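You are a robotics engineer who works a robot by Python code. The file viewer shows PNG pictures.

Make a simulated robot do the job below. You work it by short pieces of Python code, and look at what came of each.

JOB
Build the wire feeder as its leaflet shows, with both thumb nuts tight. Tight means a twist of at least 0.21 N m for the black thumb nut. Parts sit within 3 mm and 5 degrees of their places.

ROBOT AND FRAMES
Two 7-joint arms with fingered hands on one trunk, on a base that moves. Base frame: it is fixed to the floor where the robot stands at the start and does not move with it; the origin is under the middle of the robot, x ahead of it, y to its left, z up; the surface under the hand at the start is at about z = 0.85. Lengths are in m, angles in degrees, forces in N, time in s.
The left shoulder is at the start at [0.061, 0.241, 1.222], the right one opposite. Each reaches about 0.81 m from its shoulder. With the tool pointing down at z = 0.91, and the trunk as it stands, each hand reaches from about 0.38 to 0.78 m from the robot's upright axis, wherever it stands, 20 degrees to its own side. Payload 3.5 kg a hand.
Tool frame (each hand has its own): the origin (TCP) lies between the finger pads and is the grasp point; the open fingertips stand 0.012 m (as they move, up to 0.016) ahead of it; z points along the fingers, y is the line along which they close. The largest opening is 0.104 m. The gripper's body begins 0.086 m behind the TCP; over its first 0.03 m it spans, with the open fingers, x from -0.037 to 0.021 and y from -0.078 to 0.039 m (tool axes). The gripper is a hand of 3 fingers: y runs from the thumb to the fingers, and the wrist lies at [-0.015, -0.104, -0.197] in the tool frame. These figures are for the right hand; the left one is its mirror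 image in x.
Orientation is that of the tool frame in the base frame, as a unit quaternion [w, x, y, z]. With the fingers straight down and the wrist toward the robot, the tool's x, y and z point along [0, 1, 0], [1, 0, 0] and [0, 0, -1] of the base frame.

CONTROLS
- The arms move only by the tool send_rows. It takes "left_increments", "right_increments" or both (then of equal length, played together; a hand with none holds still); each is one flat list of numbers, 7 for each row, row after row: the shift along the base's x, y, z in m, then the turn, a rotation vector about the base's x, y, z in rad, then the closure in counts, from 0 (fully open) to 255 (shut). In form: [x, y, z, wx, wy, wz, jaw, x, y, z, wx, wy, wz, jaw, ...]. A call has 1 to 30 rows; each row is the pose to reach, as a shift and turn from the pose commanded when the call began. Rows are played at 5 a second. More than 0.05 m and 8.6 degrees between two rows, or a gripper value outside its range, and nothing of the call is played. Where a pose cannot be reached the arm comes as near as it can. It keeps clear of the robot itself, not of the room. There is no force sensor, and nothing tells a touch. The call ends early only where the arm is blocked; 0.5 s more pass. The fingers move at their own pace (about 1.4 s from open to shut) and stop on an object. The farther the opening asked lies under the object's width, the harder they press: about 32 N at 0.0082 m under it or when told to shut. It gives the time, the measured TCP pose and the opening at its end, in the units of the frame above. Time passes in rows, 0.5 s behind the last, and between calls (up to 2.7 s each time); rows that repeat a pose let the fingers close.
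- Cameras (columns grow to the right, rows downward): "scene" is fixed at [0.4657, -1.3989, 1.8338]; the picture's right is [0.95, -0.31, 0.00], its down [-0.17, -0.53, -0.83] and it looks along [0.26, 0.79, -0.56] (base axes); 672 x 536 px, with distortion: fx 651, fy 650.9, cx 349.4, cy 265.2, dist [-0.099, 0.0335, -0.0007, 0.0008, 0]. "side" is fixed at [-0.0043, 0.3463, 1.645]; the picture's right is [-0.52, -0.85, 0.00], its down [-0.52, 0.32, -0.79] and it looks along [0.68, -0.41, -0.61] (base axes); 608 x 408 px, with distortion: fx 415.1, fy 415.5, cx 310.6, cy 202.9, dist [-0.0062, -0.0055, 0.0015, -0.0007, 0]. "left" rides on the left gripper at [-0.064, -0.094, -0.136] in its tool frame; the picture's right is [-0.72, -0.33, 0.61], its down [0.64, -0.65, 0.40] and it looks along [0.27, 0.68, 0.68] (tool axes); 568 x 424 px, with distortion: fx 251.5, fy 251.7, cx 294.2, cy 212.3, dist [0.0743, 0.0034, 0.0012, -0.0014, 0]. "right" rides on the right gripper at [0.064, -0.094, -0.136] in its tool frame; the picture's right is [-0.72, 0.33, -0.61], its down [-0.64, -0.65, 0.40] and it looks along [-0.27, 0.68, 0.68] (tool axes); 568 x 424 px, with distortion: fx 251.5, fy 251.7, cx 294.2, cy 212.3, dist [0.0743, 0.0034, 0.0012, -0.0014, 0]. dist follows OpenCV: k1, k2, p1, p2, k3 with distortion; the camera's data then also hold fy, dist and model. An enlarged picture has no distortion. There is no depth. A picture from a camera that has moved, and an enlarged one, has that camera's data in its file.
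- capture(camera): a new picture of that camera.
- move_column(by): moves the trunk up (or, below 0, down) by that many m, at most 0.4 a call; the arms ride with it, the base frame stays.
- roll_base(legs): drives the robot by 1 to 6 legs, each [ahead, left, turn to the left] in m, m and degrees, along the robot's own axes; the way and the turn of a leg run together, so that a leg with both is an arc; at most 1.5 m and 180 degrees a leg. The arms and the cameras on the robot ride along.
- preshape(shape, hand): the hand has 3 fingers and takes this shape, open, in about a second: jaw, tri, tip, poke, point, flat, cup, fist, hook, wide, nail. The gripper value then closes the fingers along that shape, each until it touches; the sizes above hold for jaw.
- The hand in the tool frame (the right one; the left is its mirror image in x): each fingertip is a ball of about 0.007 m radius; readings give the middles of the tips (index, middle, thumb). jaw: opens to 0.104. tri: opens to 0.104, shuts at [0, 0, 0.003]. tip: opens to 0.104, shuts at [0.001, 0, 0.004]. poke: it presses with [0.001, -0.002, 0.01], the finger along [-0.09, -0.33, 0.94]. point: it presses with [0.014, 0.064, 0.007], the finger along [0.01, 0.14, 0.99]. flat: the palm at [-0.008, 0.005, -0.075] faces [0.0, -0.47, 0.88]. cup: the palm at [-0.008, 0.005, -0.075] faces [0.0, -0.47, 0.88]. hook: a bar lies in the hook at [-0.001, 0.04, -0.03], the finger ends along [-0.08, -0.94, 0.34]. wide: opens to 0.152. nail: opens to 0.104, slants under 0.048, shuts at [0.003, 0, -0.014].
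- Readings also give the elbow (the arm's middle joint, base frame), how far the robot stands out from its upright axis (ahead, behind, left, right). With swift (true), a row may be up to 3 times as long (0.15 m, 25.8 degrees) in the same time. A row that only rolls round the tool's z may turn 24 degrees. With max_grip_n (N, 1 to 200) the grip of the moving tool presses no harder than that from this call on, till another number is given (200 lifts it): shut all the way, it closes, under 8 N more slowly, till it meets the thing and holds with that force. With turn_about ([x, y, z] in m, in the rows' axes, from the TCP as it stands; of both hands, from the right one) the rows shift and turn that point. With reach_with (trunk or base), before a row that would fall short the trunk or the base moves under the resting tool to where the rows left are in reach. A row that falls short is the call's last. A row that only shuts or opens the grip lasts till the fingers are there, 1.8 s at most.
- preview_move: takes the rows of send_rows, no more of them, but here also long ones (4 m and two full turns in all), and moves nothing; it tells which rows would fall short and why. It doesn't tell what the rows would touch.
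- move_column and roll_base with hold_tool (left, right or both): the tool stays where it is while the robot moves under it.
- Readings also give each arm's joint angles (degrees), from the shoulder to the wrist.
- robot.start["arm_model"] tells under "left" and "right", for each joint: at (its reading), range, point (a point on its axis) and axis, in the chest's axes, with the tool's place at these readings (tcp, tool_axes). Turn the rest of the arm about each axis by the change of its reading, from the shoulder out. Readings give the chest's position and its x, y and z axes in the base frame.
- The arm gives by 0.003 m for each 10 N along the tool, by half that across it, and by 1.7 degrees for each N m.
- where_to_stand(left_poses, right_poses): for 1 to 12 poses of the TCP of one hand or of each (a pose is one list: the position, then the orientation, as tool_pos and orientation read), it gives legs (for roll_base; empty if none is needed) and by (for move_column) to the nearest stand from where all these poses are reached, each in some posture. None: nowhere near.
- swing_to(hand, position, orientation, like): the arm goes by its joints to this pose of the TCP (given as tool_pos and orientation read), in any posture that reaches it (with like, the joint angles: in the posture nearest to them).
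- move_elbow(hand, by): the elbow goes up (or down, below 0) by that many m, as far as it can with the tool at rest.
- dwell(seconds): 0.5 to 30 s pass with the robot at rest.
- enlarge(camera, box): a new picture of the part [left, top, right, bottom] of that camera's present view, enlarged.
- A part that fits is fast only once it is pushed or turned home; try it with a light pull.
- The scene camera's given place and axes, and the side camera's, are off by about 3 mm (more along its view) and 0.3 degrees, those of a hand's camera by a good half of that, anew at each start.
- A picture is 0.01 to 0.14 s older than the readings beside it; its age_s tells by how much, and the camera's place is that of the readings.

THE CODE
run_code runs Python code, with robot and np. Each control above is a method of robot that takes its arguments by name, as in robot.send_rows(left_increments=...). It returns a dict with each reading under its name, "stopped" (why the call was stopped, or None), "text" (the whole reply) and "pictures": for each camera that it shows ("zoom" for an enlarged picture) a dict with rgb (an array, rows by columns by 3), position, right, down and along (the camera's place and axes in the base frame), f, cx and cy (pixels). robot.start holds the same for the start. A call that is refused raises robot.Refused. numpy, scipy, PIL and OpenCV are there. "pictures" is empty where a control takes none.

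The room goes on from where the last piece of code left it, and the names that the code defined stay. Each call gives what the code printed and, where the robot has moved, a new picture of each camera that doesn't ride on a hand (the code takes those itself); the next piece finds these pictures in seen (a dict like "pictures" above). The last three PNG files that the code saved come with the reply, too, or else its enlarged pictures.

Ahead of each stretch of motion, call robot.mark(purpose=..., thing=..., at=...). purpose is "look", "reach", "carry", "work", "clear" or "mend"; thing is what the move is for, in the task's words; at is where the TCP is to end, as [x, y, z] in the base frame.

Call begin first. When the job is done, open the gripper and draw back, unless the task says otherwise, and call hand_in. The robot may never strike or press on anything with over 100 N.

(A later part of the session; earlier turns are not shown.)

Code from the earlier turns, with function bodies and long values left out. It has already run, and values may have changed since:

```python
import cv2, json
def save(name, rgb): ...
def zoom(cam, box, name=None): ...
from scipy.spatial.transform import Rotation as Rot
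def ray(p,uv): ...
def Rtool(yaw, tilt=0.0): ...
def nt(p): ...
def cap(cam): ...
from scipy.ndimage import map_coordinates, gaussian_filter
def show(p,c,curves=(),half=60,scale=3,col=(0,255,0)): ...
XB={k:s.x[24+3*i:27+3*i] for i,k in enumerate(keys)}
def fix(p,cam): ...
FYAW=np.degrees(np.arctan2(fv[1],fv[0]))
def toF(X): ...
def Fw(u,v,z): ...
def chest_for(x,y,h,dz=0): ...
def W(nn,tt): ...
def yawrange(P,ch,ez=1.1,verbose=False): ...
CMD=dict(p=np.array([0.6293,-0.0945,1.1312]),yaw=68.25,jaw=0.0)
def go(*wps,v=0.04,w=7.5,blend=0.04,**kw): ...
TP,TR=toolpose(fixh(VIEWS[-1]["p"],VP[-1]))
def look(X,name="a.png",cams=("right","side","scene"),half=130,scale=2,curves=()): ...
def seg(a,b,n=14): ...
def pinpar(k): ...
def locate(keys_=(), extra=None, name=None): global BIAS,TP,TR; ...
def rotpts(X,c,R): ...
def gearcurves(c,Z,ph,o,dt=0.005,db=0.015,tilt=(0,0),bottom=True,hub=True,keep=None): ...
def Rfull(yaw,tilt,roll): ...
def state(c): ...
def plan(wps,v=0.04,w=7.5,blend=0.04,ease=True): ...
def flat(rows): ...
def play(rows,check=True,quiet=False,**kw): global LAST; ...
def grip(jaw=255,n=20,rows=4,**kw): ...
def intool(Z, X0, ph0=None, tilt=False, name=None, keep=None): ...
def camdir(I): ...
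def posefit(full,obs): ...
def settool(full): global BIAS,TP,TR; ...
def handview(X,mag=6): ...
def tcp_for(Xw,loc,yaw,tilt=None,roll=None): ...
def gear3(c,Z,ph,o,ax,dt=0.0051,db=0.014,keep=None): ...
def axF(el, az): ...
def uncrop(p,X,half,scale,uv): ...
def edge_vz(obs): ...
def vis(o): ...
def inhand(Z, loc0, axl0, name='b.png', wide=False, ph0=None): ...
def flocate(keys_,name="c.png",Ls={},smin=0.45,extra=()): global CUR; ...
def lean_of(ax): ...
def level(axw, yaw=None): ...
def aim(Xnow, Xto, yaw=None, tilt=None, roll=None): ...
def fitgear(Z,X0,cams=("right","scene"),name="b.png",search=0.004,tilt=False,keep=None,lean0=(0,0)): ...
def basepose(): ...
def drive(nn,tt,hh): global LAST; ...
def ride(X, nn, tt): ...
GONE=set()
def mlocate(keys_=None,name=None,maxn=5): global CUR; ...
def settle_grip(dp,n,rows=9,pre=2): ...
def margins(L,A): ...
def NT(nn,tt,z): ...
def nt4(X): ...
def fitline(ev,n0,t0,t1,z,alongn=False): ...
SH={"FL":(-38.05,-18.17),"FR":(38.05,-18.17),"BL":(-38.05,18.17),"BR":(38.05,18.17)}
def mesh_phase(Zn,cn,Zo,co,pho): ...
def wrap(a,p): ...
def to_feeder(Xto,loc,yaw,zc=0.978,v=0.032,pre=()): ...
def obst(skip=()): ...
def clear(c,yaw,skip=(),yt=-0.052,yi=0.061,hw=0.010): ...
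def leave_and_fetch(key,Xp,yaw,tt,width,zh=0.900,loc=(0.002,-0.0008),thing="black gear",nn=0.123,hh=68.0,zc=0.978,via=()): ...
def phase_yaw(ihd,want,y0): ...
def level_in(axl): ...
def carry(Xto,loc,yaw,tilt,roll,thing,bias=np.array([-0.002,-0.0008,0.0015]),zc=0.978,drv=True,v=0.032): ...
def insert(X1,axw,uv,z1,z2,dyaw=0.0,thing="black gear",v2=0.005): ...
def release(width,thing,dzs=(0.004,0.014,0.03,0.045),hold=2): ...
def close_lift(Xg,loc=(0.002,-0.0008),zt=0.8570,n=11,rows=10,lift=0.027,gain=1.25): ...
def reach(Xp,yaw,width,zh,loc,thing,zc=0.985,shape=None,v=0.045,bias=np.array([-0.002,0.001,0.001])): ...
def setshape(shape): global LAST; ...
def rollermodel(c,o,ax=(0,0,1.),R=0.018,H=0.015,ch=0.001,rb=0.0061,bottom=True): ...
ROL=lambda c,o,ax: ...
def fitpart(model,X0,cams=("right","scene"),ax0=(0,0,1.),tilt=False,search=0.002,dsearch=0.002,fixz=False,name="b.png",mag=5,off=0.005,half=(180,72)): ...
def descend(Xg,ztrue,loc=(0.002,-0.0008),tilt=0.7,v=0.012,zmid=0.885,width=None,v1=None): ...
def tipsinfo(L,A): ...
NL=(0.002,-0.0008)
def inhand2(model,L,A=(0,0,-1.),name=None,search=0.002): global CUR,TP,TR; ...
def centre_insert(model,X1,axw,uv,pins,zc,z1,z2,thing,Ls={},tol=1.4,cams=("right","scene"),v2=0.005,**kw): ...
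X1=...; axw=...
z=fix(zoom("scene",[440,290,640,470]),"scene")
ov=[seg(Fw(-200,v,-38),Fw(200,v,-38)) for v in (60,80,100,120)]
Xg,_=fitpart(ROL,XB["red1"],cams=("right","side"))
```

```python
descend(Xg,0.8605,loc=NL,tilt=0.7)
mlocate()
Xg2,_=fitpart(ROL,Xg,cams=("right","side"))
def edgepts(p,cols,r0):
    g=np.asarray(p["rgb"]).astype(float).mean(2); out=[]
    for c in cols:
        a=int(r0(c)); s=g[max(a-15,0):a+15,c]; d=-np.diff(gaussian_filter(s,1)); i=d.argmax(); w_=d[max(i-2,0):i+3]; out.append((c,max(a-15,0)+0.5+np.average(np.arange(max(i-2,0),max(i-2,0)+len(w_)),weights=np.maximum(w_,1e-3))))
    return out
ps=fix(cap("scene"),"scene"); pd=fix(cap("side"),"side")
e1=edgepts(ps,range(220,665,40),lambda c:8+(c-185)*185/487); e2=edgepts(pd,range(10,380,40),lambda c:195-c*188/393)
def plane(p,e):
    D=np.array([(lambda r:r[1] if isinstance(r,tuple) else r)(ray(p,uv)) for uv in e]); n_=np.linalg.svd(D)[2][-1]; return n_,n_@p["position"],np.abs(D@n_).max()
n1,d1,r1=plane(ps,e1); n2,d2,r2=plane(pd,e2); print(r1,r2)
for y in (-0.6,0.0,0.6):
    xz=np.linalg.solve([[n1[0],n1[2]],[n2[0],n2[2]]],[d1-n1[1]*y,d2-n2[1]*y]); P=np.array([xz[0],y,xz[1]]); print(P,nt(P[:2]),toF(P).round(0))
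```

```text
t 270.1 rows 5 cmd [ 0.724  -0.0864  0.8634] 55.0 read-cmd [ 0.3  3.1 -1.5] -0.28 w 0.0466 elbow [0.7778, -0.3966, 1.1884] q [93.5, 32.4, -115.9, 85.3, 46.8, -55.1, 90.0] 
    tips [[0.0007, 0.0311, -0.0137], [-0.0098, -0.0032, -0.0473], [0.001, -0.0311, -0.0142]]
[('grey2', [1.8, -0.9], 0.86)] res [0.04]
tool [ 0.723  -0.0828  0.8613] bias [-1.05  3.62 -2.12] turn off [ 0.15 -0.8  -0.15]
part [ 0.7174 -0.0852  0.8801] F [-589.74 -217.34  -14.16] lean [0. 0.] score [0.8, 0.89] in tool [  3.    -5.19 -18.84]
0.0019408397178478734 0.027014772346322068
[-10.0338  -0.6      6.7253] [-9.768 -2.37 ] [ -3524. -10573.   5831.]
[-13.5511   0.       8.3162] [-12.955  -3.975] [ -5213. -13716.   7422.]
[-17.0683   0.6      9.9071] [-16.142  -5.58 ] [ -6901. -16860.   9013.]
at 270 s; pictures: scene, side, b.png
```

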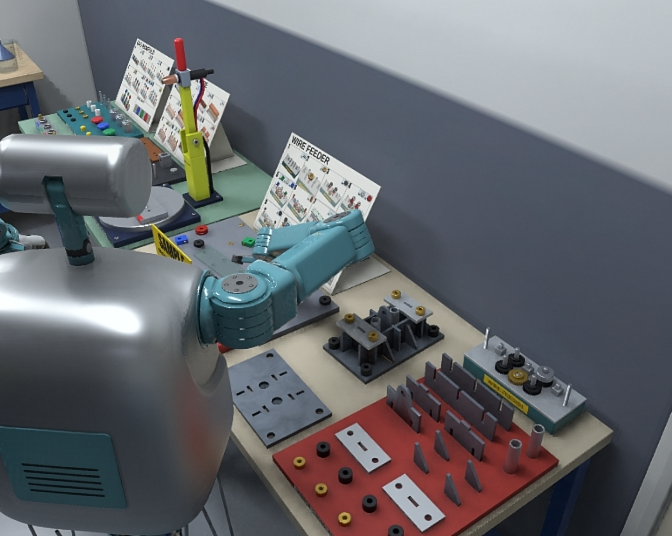

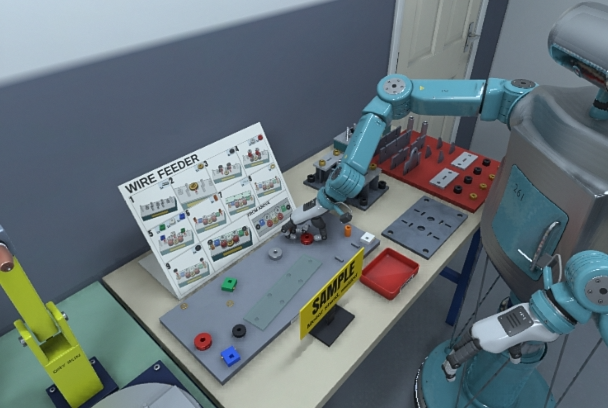

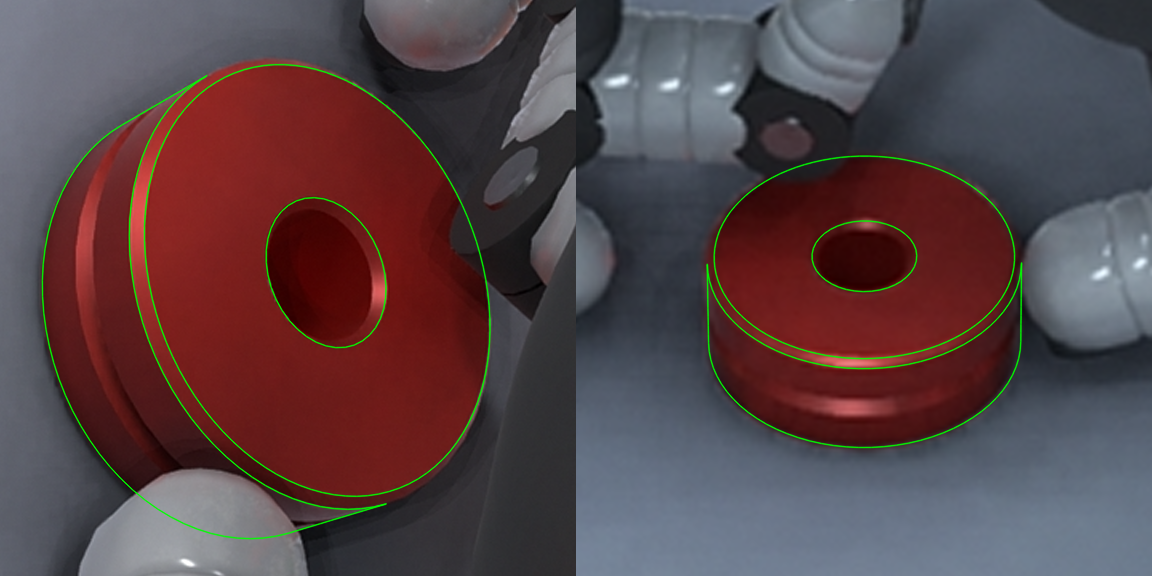

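```python
close_lift(Xg2,loc=NL,zt=0.8580,n=10,rows=9,gain=1.0)
L1,A1=inhand2(ROL,np.array([0.002,-0.0008,-0.021]),name="b.png"); tipsinfo(L1,A1)
pd=fix(cap("side"),"side"); print(edgepts(pd,range(10,380,40),lambda c:195-c*188/393))
save("a.png",cv2.resize(np.asarray(pd["rgb"]),None,fx=2,fy=2))
```

```text
dp [-3.3323 -3.0242 -3.3208]
t 272.8 rows 11 cmd [ 0.7207 -0.0894  0.8601] 55.0 read-cmd [-3.4  3.6 -0.8] -0.28 w 0.0303 elbow [0.78, -0.3985, 1.1903] q [93.1, 32.5, -115.8, 86.6, 45.6, -55.9, 91.4] 
    tips [[0.0027, 0.0228, -0.0131], [-0.0095, -0.0028, -0.0571], [0.0013, -0.0234, -0.015]]
t 274.3 rows 6 cmd [ 0.7207 -0.0894  0.8871] 55.0 read-cmd [-3.3  1.9 -1.2] -0.28 w 0.0298 elbow [0.784, -0.3993, 1.205] q [97.6, 33.6, -116.2, 89.6, 49.7, -57.8, 89.6] 
    tips [[0.0027, 0.0228, -0.0131], [-0.0091, -0.0025, -0.0586], [0.0013, -0.0234, -0.015]]
part [ 0.7154 -0.0863  0.9053] F [-589.34 -219.62   11.01] lean [1.35 1.04] score [0.81] in tool [  1.05  -0.48 -21.21]
   tips under top mm [  7.7 -37.5   6.6] radial [23.5  9.8 22.8]
[(10, np.float64(183.83745806728376)), (50, np.float64(181.05097085124424)), (90, np.float64(143.28868882503085)), (130, np.float64(139.7172620106221)), (170, np.float64(121.10550097295008)), (210, np.float64(86.22965610437961)), (250, np.float64(79.05332791627774)), (290, np.float64(46.22236967621433)), (330, np.float64(44.875580781567734)), (370, np.float64(15.372976469567194))]
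at 274 s; pictures: scene, side, b.png, a.png
```

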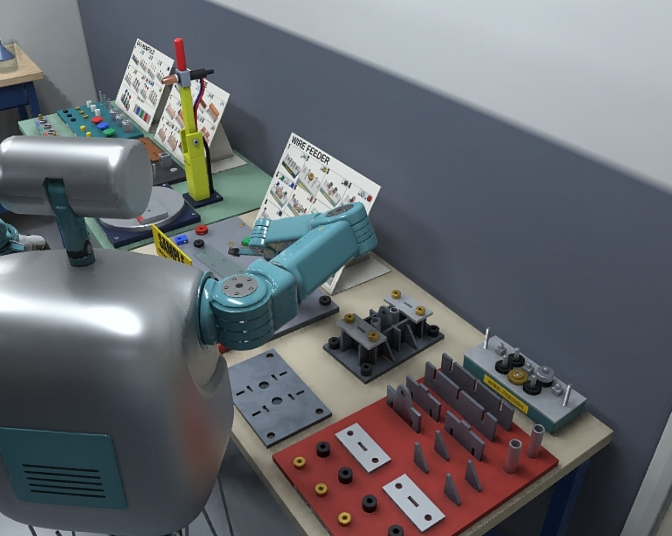

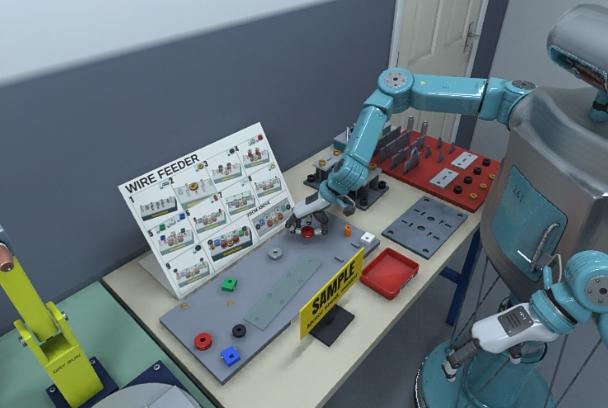

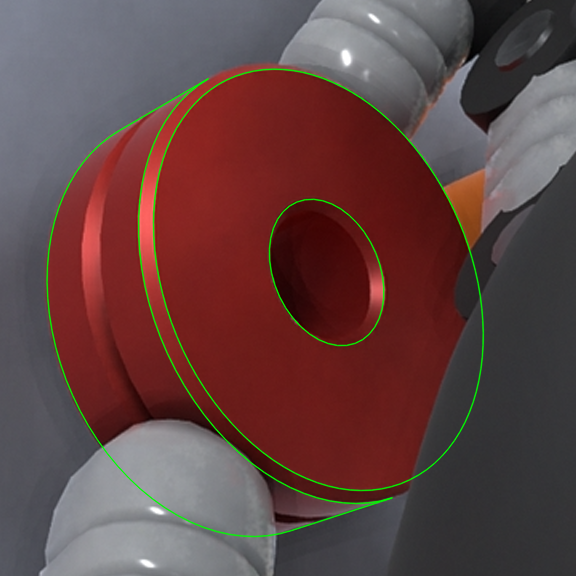

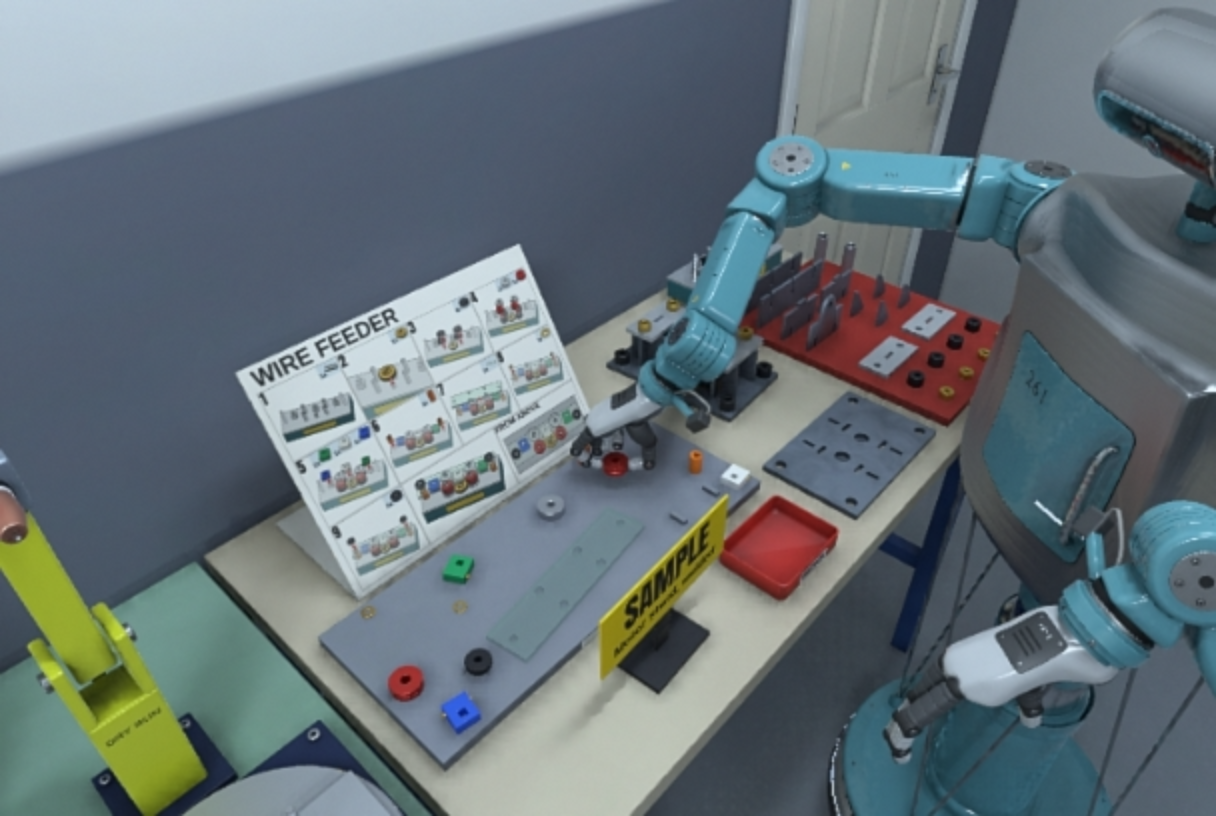

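```python
e2=edgepts(pd,range(10,290,25),lambda c:85-c*85/335)
n2,d2,r2=plane(pd,e2); print(r1,r2)
for y in (-0.6,0.0,0.6):
    xz=np.linalg.solve([[n1[0],n1[2]],[n2[0],n2[2]]],[d1-n1[1]*y,d2-n2[1]*y]); P=np.array([xz[0],y,xz[1]]); print(P,nt(P[:2]),toF(P).round(0))
```

```text
0.0019408397178478734 0.0008197383802433237
[ 1.2039 -0.6     1.3629] [0.975 0.927] [ 53.  80. 469.]
[1.0203 0.     1.363 ] [0.975 0.299] [-574.   97.  469.]
[0.8366 0.6    1.3632] [ 0.976 -0.328] [-1201.   114.   469.]
at 274 s; pictures: none, as the robot has not moved
```

```python
GONE.add("red1")
tl,rl=level_in(A1); print(tl,rl)
carry(Fw(*SH["FR"],58.5),L1,FYAW-84,0.7*tl,0.7*rl,"red roller",bias=np.array([-0.0028,0.0005,-0.0003]),zc=0.978,drv=False,v=0.035)
LS={"shFL_top":0.02,"shBL_top":0.02,"shBR_top":0.008,"shFR_top":0.008}
flocate(["shBL_top","shFL_top","shBR_top","studR_top"],Ls=LS)
X1,axw=fitpart(ROL,TP+TR@L1,tilt=True)
_=look(Fw(38,-18,45))
```

```text
-1.0170146449469237 -1.1252330912829327
t 280.2 rows 27 cmd [ 1.108  -0.6186  0.9319] -65.4 read-cmd [-3.   2.8 -0.9] 0.04 w 0.0305 elbow [0.8406, -0.6892, 1.2053] q [104.9, 91.5, -116.1, 68.5, 61.6, -89.0, 115.0] 
    tips [[0.0027, 0.0228, -0.0131], [-0.0091, -0.0025, -0.0586], [0.0013, -0.0234, -0.015]]
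[('shBL_top', [0.0, 0.1], 0.77), ('shFL_top', [-0.3, -0.2], 0.7), ('shBR_top', [0.2, -0.7], 0.55), ('studR_top', [0.0, -0.8], 0.58)] res [0.15 0.13 0.23 0.12]
tool [ 1.1056 -0.6166  0.9306] bias [-2.37  2.04 -1.33] turn off [-0.37  0.17  0.  ]
part [ 1.1066 -0.6149  0.952 ] F [ 36.32 -16.99  57.7 ] lean [-0.64  0.32] score [0.74, 0.58] in tool [  1.25  -0.75 -21.46]
at 280 s; pictures: scene, side, c.png, b.png, a.png
```

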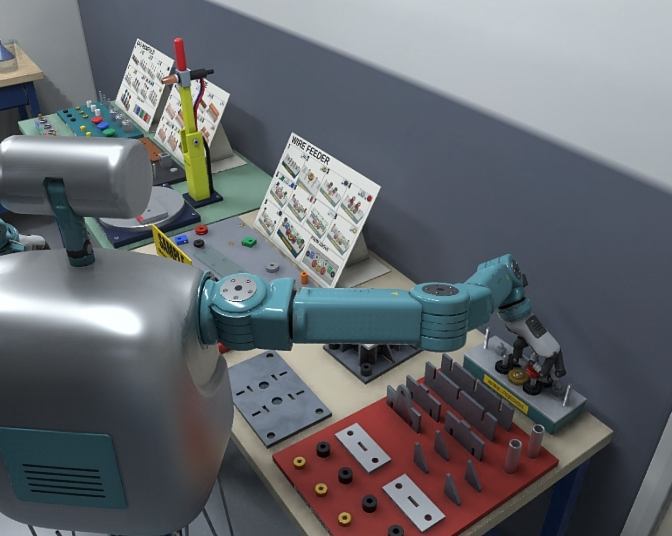

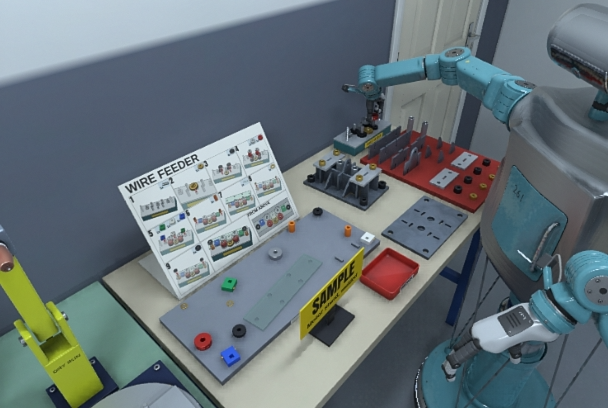

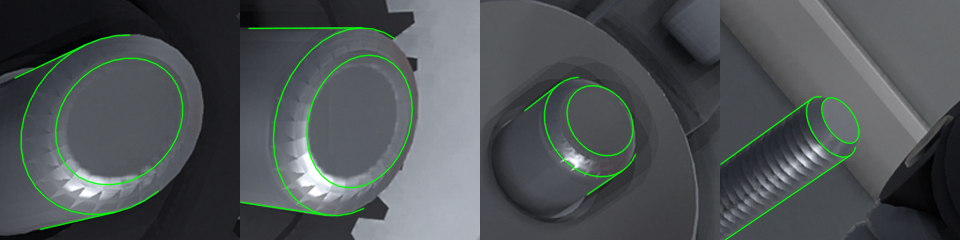

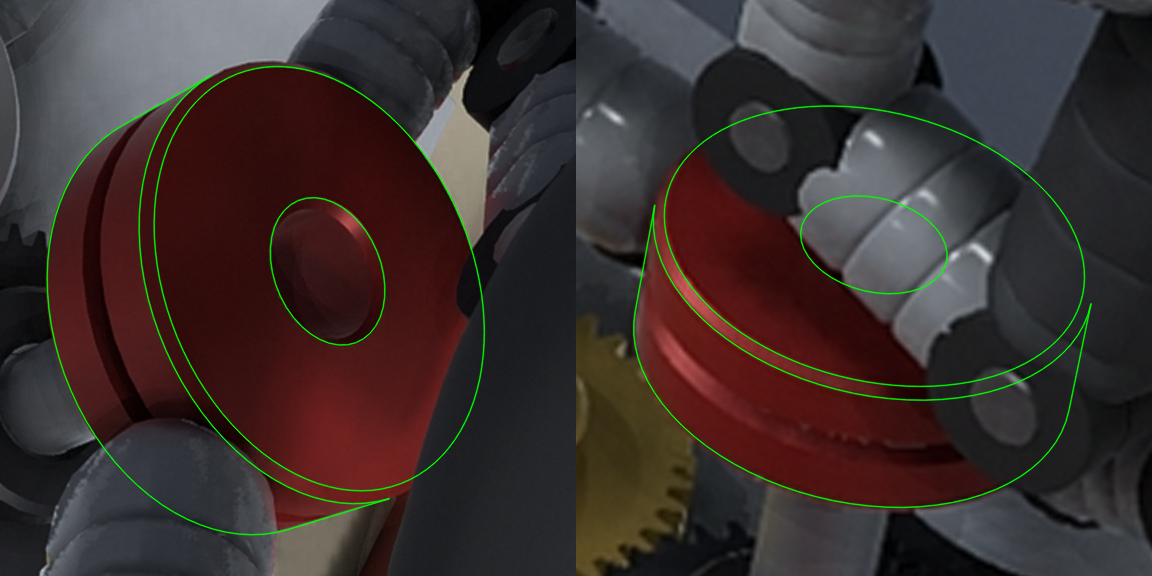

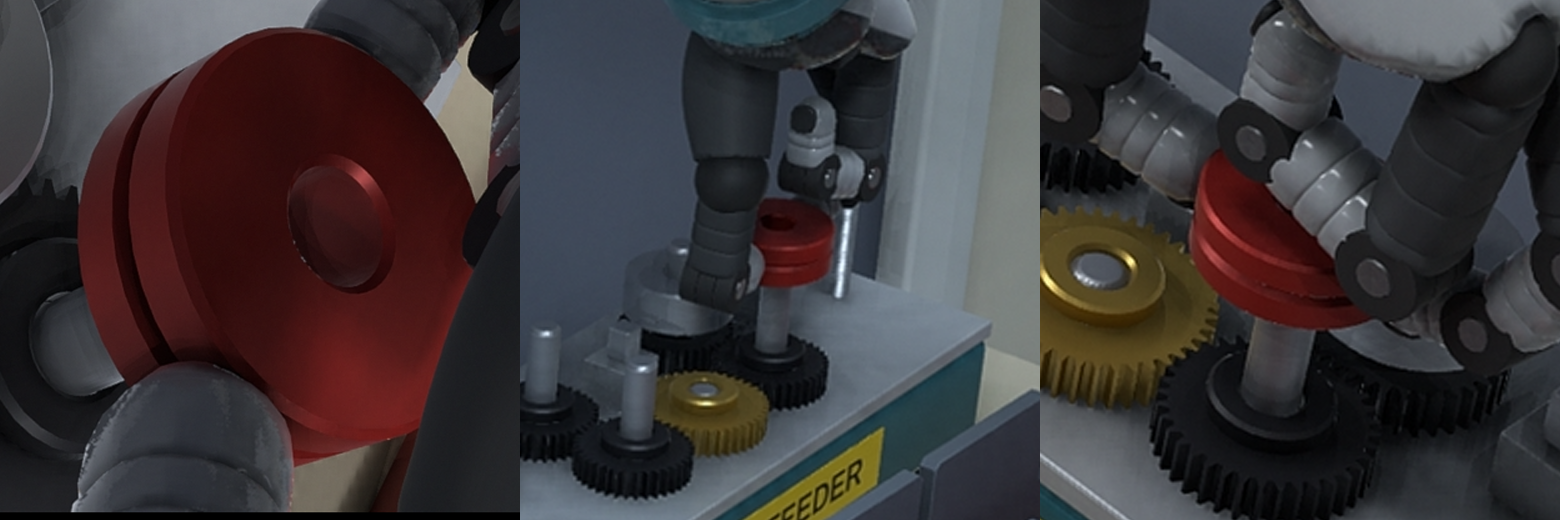

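```python
X1,axw=centre_insert(ROL,X1,axw,(38.05,-18.3),["shBL_top","shFL_top","studR_top"],55.3,54.3,36.5,"red roller",Ls=LS)
```

```text
t 280.9 rows 2 cmd [ 1.107  -0.6205  0.9295] -65.4 read-cmd [-1.5  2.7 -1.7] 0.04 w 0.0305 elbow [0.8406, -0.6892, 1.2053] q [104.6, 91.5, -116.3, 67.8, 62.5, -88.6, 114.2] 
    tips [[0.0027, 0.0228, -0.0131], [-0.0091, -0.0025, -0.0586], [0.0013, -0.0234, -0.015]]
[('shBL_top', [-0.8, 0.2], 0.79), ('shFL_top', [-1.0, 0.0], 0.69), ('studR_top', [-0.8, 0.7], 0.57)] res [0.08 0.24 0.08]
tool [ 1.1048 -0.6183  0.9282] bias [-2.18  2.27 -1.3 ] turn off [-0.46  0.24  0.06]
part [ 1.1061 -0.6166  0.9497] F [ 37.81 -18.01  55.4 ] lean [-0.04 -0.05] score [0.7, 0.58] in tool [  1.26  -0.81 -21.53]
t 282.5 rows 6 cmd [ 1.1068 -0.6209  0.9106] -65.4 read-cmd [-3.3  2.3 -0. ] 0.04 w 0.0302 elbow [0.8416, -0.6846, 1.2041] q [101.9, 90.2, -118.2, 66.7, 64.7, -85.0, 116.0] 
    tips [[0.002, 0.0213, -0.0138], [-0.0091, -0.0025, -0.0586], [0.002, -0.0236, -0.0142]]
at 282 s; pictures: scene, side, b.png, a.png
```

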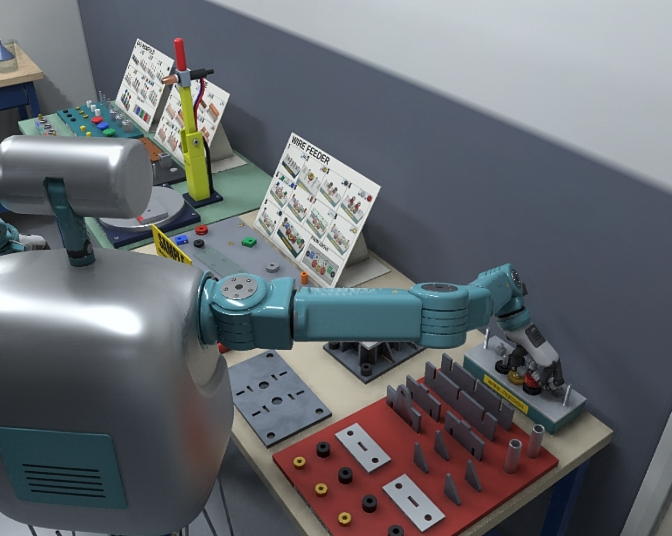

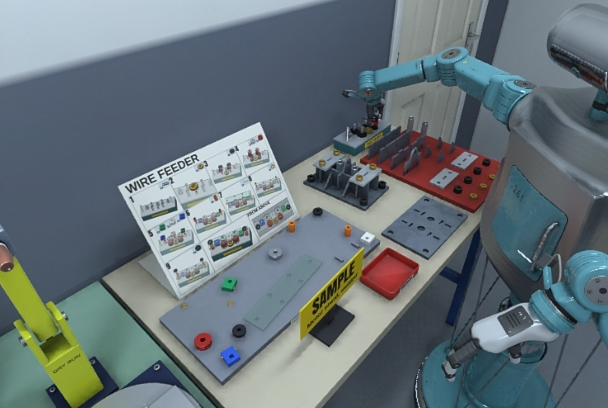

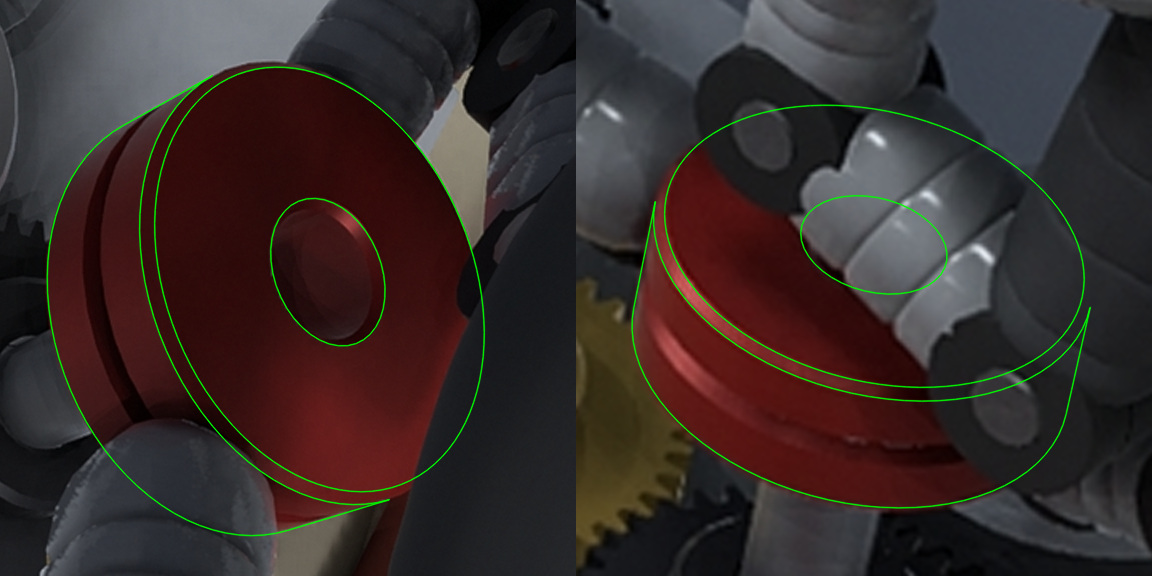

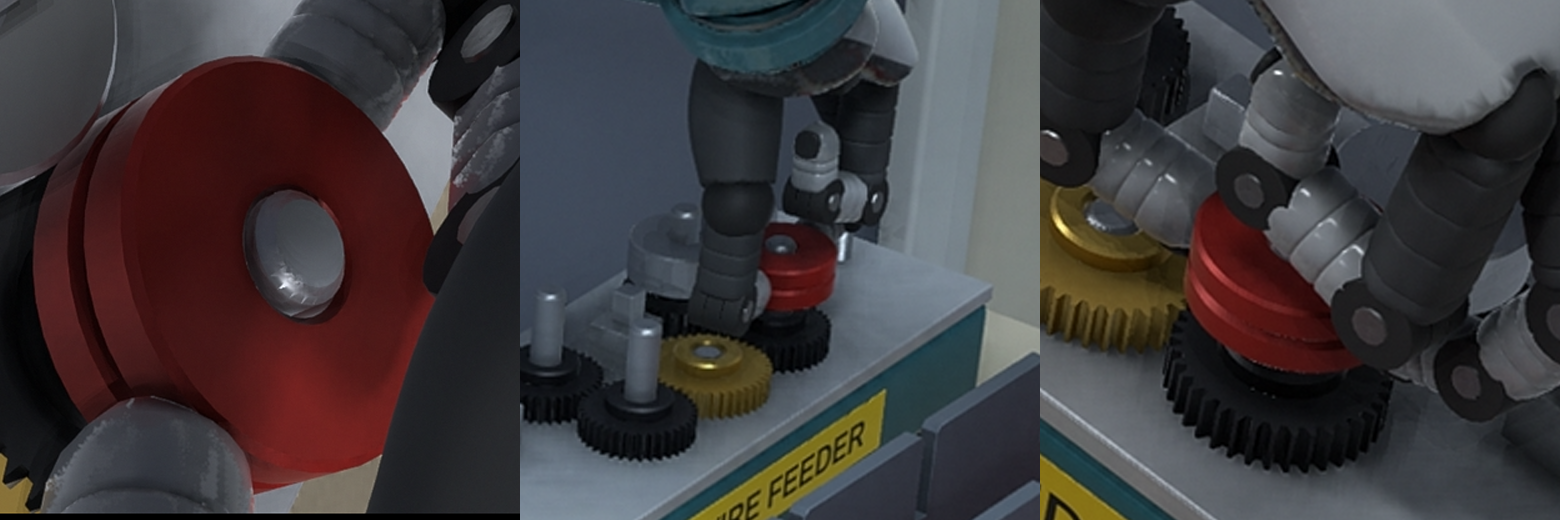

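```python
release(0.042,"red roller")
flocate(["shBL_top","shFL_top","studR_top"],Ls=LS,name=None)
X,_=fitpart(ROL,Fw(*SH["FR"],29),tilt=True,search=0.0008)
for tt in (0.5,0.45,0.4):
    print(tt,yawrange(np.r_[XB["grey2"][:2],0.858],chest_for(*W(0.123,tt),68)))
```

```text
t 285.2 rows 6 cmd [ 1.1068 -0.6209  0.9556] -65.4 read-cmd [-3.1  2.1 -0.3] -0.07 w 0.0429 elbow [0.8387, -0.6994, 1.2038] q [105.7, 93.6, -110.9, 70.1, 59.3, -93.8, 111.7] 
    tips [[0.0004, 0.0277, -0.0146], [-0.0089, -0.0048, -0.0469], [0.0013, -0.0287, -0.0146]]
[('shBL_top', [-0.3, 0.7], 0.83), ('shFL_top', [-0.8, 0.4], 0.71), ('studR_top', [-0.1, -0.1], 0.73)] res [0.11 0.28 0.06]
tool [ 1.1035 -0.6208  0.9551] bias [-3.32  0.07 -0.52] turn off [-0.26  0.12  0.03]
part [ 1.1061 -0.617   0.9231] F [ 38.2  -18.23  28.78] lean [0.05 0.05] score [0.86, 0.92] in tool [ 4.75 -2.57 31.9 ]
0.5 (68, [-32, 158], array([ 64,  43, -73,  88,  38, -58,  54]))
0.45 (64, [-66, 174], array([ 59,  51, -70,  99,  34, -61,  59]))
0.4 (60, [-80, 200], array([ 50,  58, -64, 107,  31, -63,  63]))
at 285 s; pictures: scene, side, b.png
```

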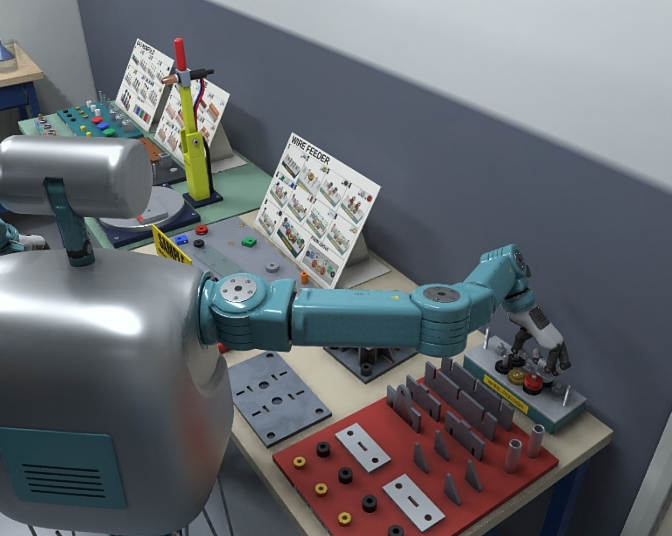

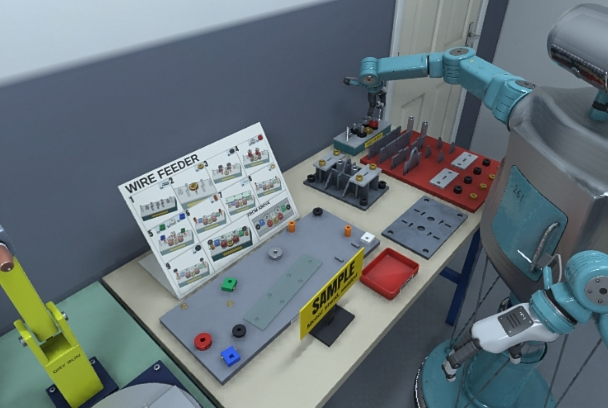

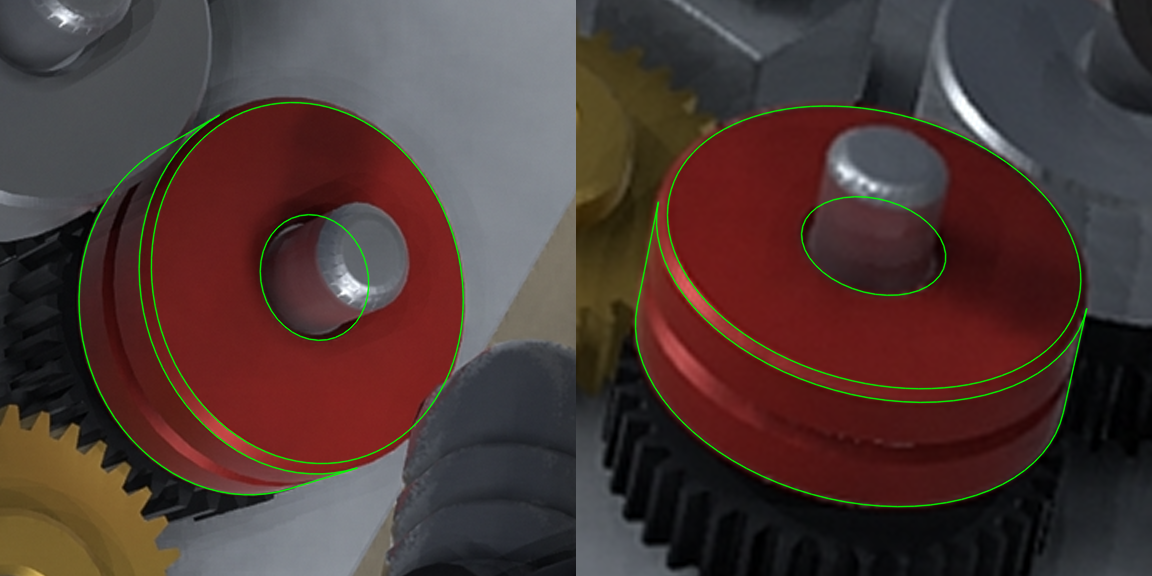

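```python
leave_and_fetch("grey2",XB["grey2"],-25,0.44,0.047,thing="grey roller")
mlocate()
Xg,_=fitpart(ROL,XB["grey2"],cams=("right","scene"))
```

```text
t 288.6 rows 15 cmd [ 0.7694 -0.164   0.978 ] -25.0 read-cmd [-4.1  0.9 -2.9] -0.0 w 0.0466 elbow [0.765, -0.3803, 1.2446] q [105.0, 28.3, -111.4, 80.6, 78.4, -104.5, 142.9] 
    tips [[0.0008, 0.0311, -0.0144], [-0.0089, -0.0048, -0.0469], [0.0006, -0.031, -0.0147]]
t 290.4 base [ 0.248  -0.3818 67.7   ] [0.125 0.438] stopped None None cmd [0.7141 0.0131 0.978 ] read-cmd [-2.2  0.  -2.3] -0.02 w 0.0466 elbow [0.7087, -0.2036, 1.2434]
t 291.9 rows 5 cmd [0.712  0.0135 0.9   ] -25.0 read-cmd [-2.4  0.5 -2.3] 0.09 w 0.0466 elbow [0.7004, -0.1972, 1.1966] q [96.1, 26.4, -112.6, 76.8, 73.2, -98.2, 145.0] 
    tips [[0.0008, 0.0311, -0.0144], [-0.0089, -0.0048, -0.0469], [0.0006, -0.031, -0.0147]]
[('grey2', [0.0, -0.8], 0.7)] res [0.02]
tool [0.7091 0.0135 0.8981] bias [-2.93  0.   -1.87] turn off [-0.58 -0.03  0.21]
part [0.71   0.016  0.8804] F [-687.95 -192.17  -13.89] lean [0. 0.] score [0.83, 0.64] in tool [ 2.75 -0.28 17.7 ]
at 292 s; pictures: scene, side, b.png
```

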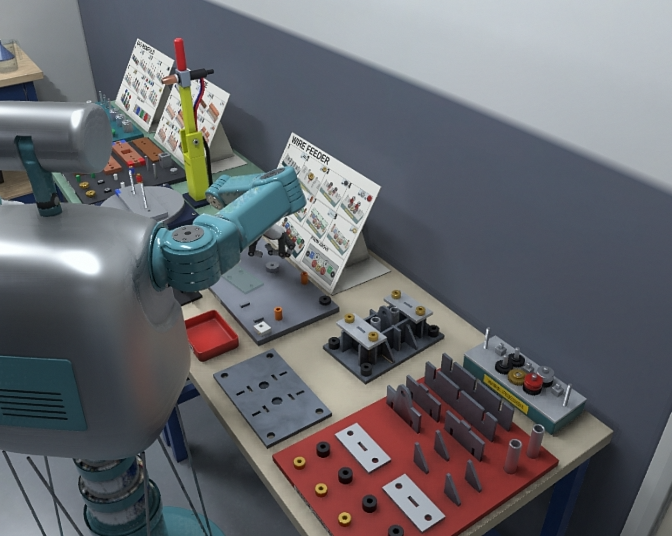

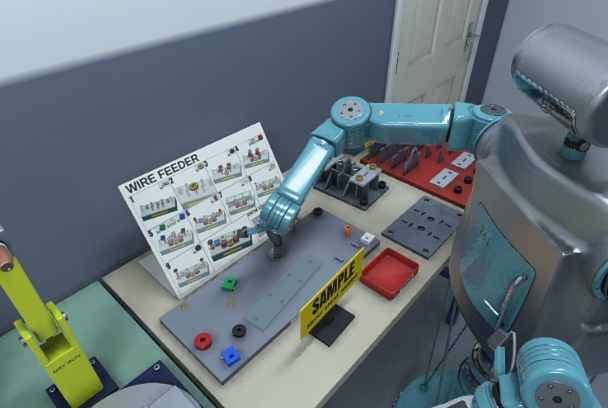

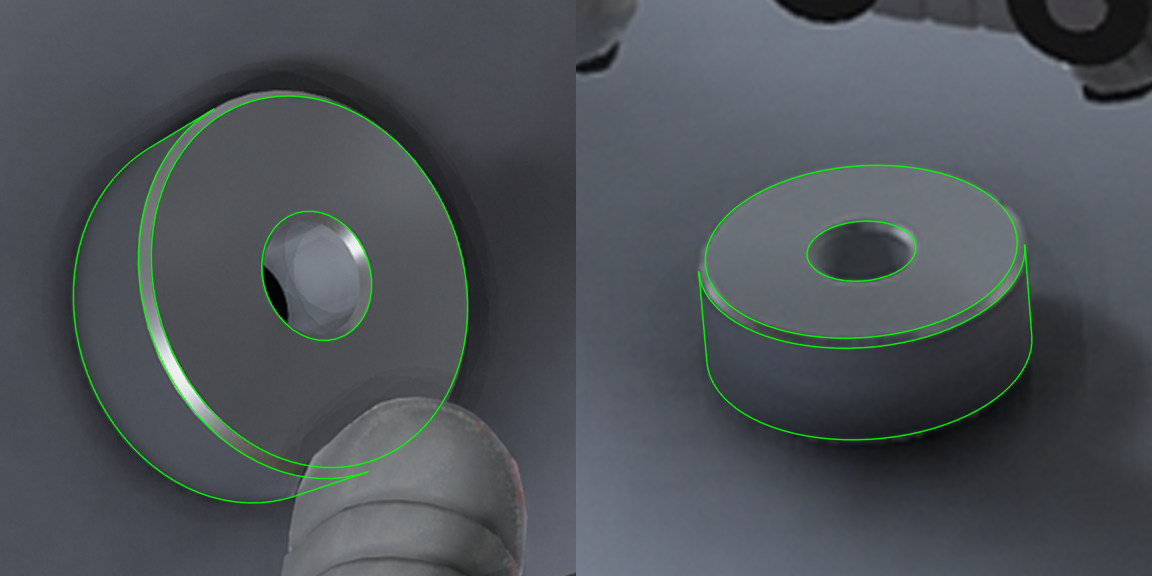

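```python
def pick_roller(Xg,cams):
    global L1,A1
    descend(Xg,0.8605,loc=NL,tilt=0.7)
    mlocate()
    Xg2,_=fitpart(ROL,Xg,cams=cams,search=0.003,name="a.png")
    l=TR.T@(Xg2-TP)
    if abs(l[0]-0.002)>0.003 or abs(l[1])>0.005 or abs(Xg2[2]-0.8801)>0.0015: raise RuntimeError("check")
    close_lift(Xg2,loc=NL,zt=0.8580,n=10,rows=9,gain=1.0)
    L1,A1=inhand2(ROL,np.array([0.002,-0.0008,-0.021]),name="b.png"); tipsinfo(L1,A1)
pick_roller(Xg,("right","scene"))
```

```text
t 293.2 rows 5 cmd [0.7128 0.0138 0.8624] -25.0 read-cmd [-1.7  0.4 -1.4] 0.09 w 0.0466 elbow [0.6909, -0.1929, 1.1807] q [92.3, 24.4, -114.7, 72.3, 72.3, -93.4, 145.0] 
    tips [[0.0008, 0.0311, -0.0144], [-0.0089, -0.0048, -0.0469], [0.0006, -0.031, -0.0147]]
no landmarks []
tool [0.7111 0.0133 0.8599] bias [-1.67 -0.53 -2.45] turn off [-0.66 -0.23  0.11]
part [0.7106 0.0147 0.881 ] F [-686.54 -192.02  -13.25] lean [0. 0.] score [0.92, 0.49] in tool [  0.84  -1.16 -21.13]
dp [-0.8176 -0.8947 -1.9185]
t 296.1 rows 11 cmd [0.712  0.0129 0.8604] -25.0 read-cmd [-2.2 -0.  -2.1] 0.09 w 0.0302 elbow [0.6954, -0.1947, 1.1786] q [92.2, 24.7, -114.6, 72.8, 72.1, -93.5, 145.4] 
    tips [[0.0027, 0.0214, -0.0137], [-0.0085, -0.002, -0.0578], [0.0018, -0.0245, -0.0157]]
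t 297.7 rows 6 cmd [0.712  0.0129 0.8874] -25.0 read-cmd [-2.4  0.9 -1.8] 0.09 w 0.0291 elbow [0.6999, -0.1908, 1.1915] q [94.9, 25.9, -113.2, 75.6, 73.0, -96.4, 145.1] 
    tips [[0.0027, 0.0214, -0.0137], [-0.0085, -0.002, -0.0578], [0.0018, -0.0245, -0.0157]]
part [0.7101 0.0175 0.9071] F [-689.34 -191.6    12.76] lean [0.74 0.55] score [0.83] in tool [  3.69  -0.66 -21.12]
   tips under top mm [  7.3 -36.6   5.5] radial [22.1 12.5 23.9]
at 298 s; pictures: scene, side, a.png, b.png
```

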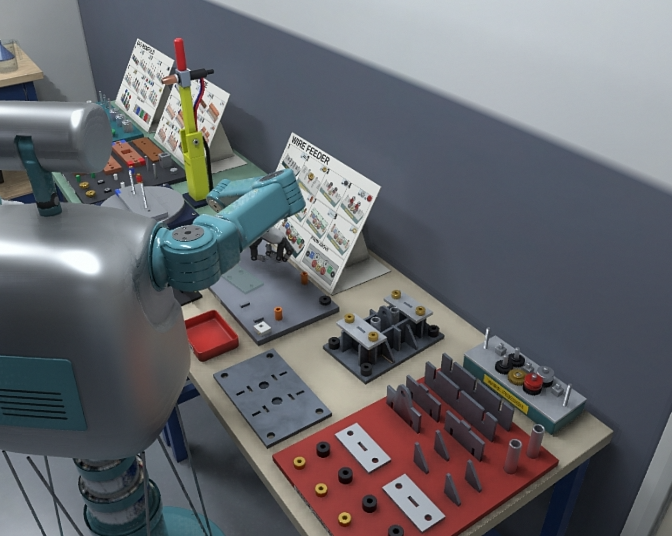

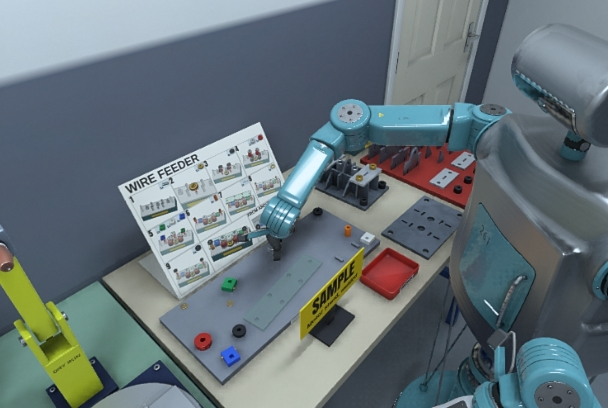

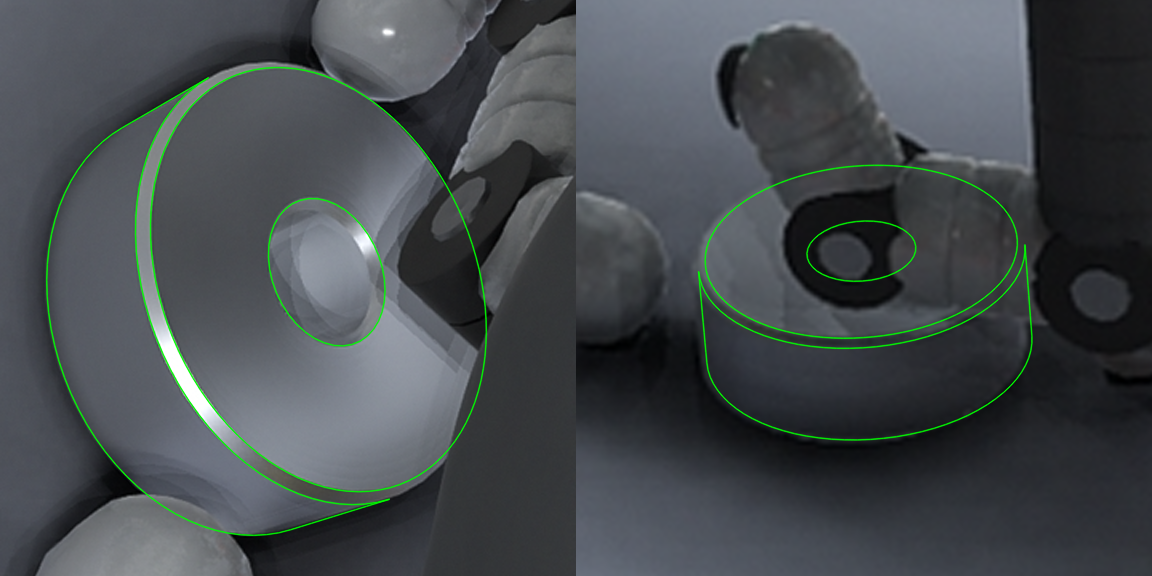

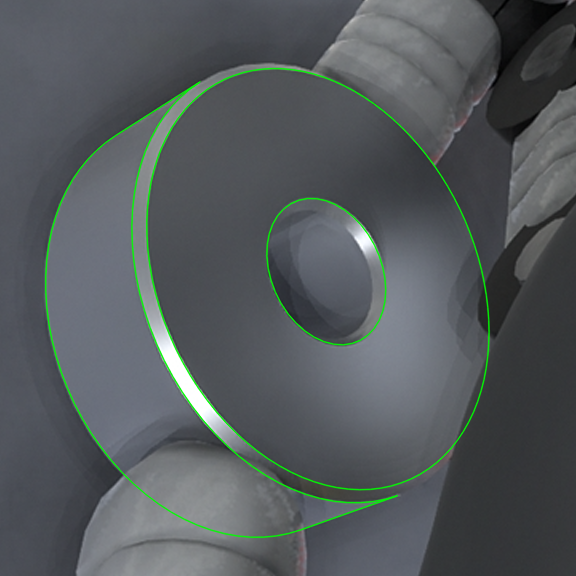

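```python
GONE.add("grey2")
def carry2(model,Xto,yaw,thing,bias=np.array([-0.003,0.0,0.0]),zc=0.978,v=0.035,tt=0.62,lim=0.0012,k=0.7):
    global L1,A1
    h=tcp_for(Xto,L1,yaw,0,0)-bias
    robot.mark(purpose="carry",thing=thing,at=[float(x) for x in h])
    L0=L1.copy(); p0=CMD["p"]
    go(dict(p=[p0[0],p0[1],zc],v=0.022))
    L1,A1=inhand2(model,L1,A1)
    if np.linalg.norm(L1-L0)>lim: raise RuntimeError("creeps")
    drive(0.123,tt,68.3)
    L1,A1=inhand2(model,L1,A1)
    if np.linalg.norm(L1-L0)>2*lim: raise RuntimeError("creeps")
    tl,rl=level_in(A1)*k; h=tcp_for(Xto,L1,yaw,tl,rl)-bias
    go(dict(p=[h[0],h[1],zc],yaw=yaw,tilt=tl,roll=rl,v=v),dict(p=h,v=0.015),blend=0.03)
carry2(ROL,Fw(*SH["BL"],58.5),FYAW-44,"grey roller",bias=np.array([-0.004,0.0,-0.0005]))
flocate(["studL_top"],name=None)
X1,axw=fitpart(ROL,TP+TR@L1,tilt=True)
```

```text
t 299.3 rows 6 cmd [0.712  0.0129 0.978 ] -25.0 read-cmd [-3.  -0.5 -3.3] 0.09 w 0.0291 elbow [0.7131, -0.2065, 1.2424] q [104.6, 29.2, -110.0, 81.9, 77.8, -105.0, 143.0] 
    tips [[0.0027, 0.0214, -0.0137], [-0.0085, -0.002, -0.0578], [0.0018, -0.0245, -0.0157]]
part [0.7094 0.0155 0.9957] F [-687.65 -192.86  101.39] lean [0.77 0.51] score [0.88] in tool [  3.7   -0.59 -20.98]
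t 301.1 base [ 0.3006 -0.5627 67.9   ] [0.122 0.626] stopped None None cmd [ 0.771  -0.1695  0.978 ] read-cmd [-7.9  3.7 -2. ] 0.23 w 0.0291 elbow [0.7672, -0.3886, 1.2412]
part [ 0.7644 -0.1619  0.9965] F [-502.04 -197.17  102.24] lean [0.81 0.53] score [0.76] in tool [  3.77  -0.64 -21.1 ]
t 305.4 rows 19 cmd [ 1.1193 -0.5368  0.9322] -25.4 read-cmd [-7.9  3.3 -1.9] 0.12 w 0.0292 elbow [0.8301, -0.7024, 1.2023] q [106.5, 94.2, -115.1, 81.1, 52.9, -71.9, 91.6] 
    tips [[0.0021, 0.0215, -0.0142], [-0.0085, -0.002, -0.0578], [0.0018, -0.0245, -0.0157]]
[('studL_top', [0.3, 0.3], 0.66)] res [0.02]
tool [ 1.1114 -0.5331  0.9296] bias [-7.96  3.68 -2.6 ] turn off [-0.61  0.04  0.2 ]
part [ 1.1127 -0.5288  0.9503] F [-43.33  16.12  55.95] lean [0.29 1.98] score [0.77, 0.58] in tool [  4.32  -0.53 -20.7 ]
at 305 s; pictures: scene, side, b.png
```

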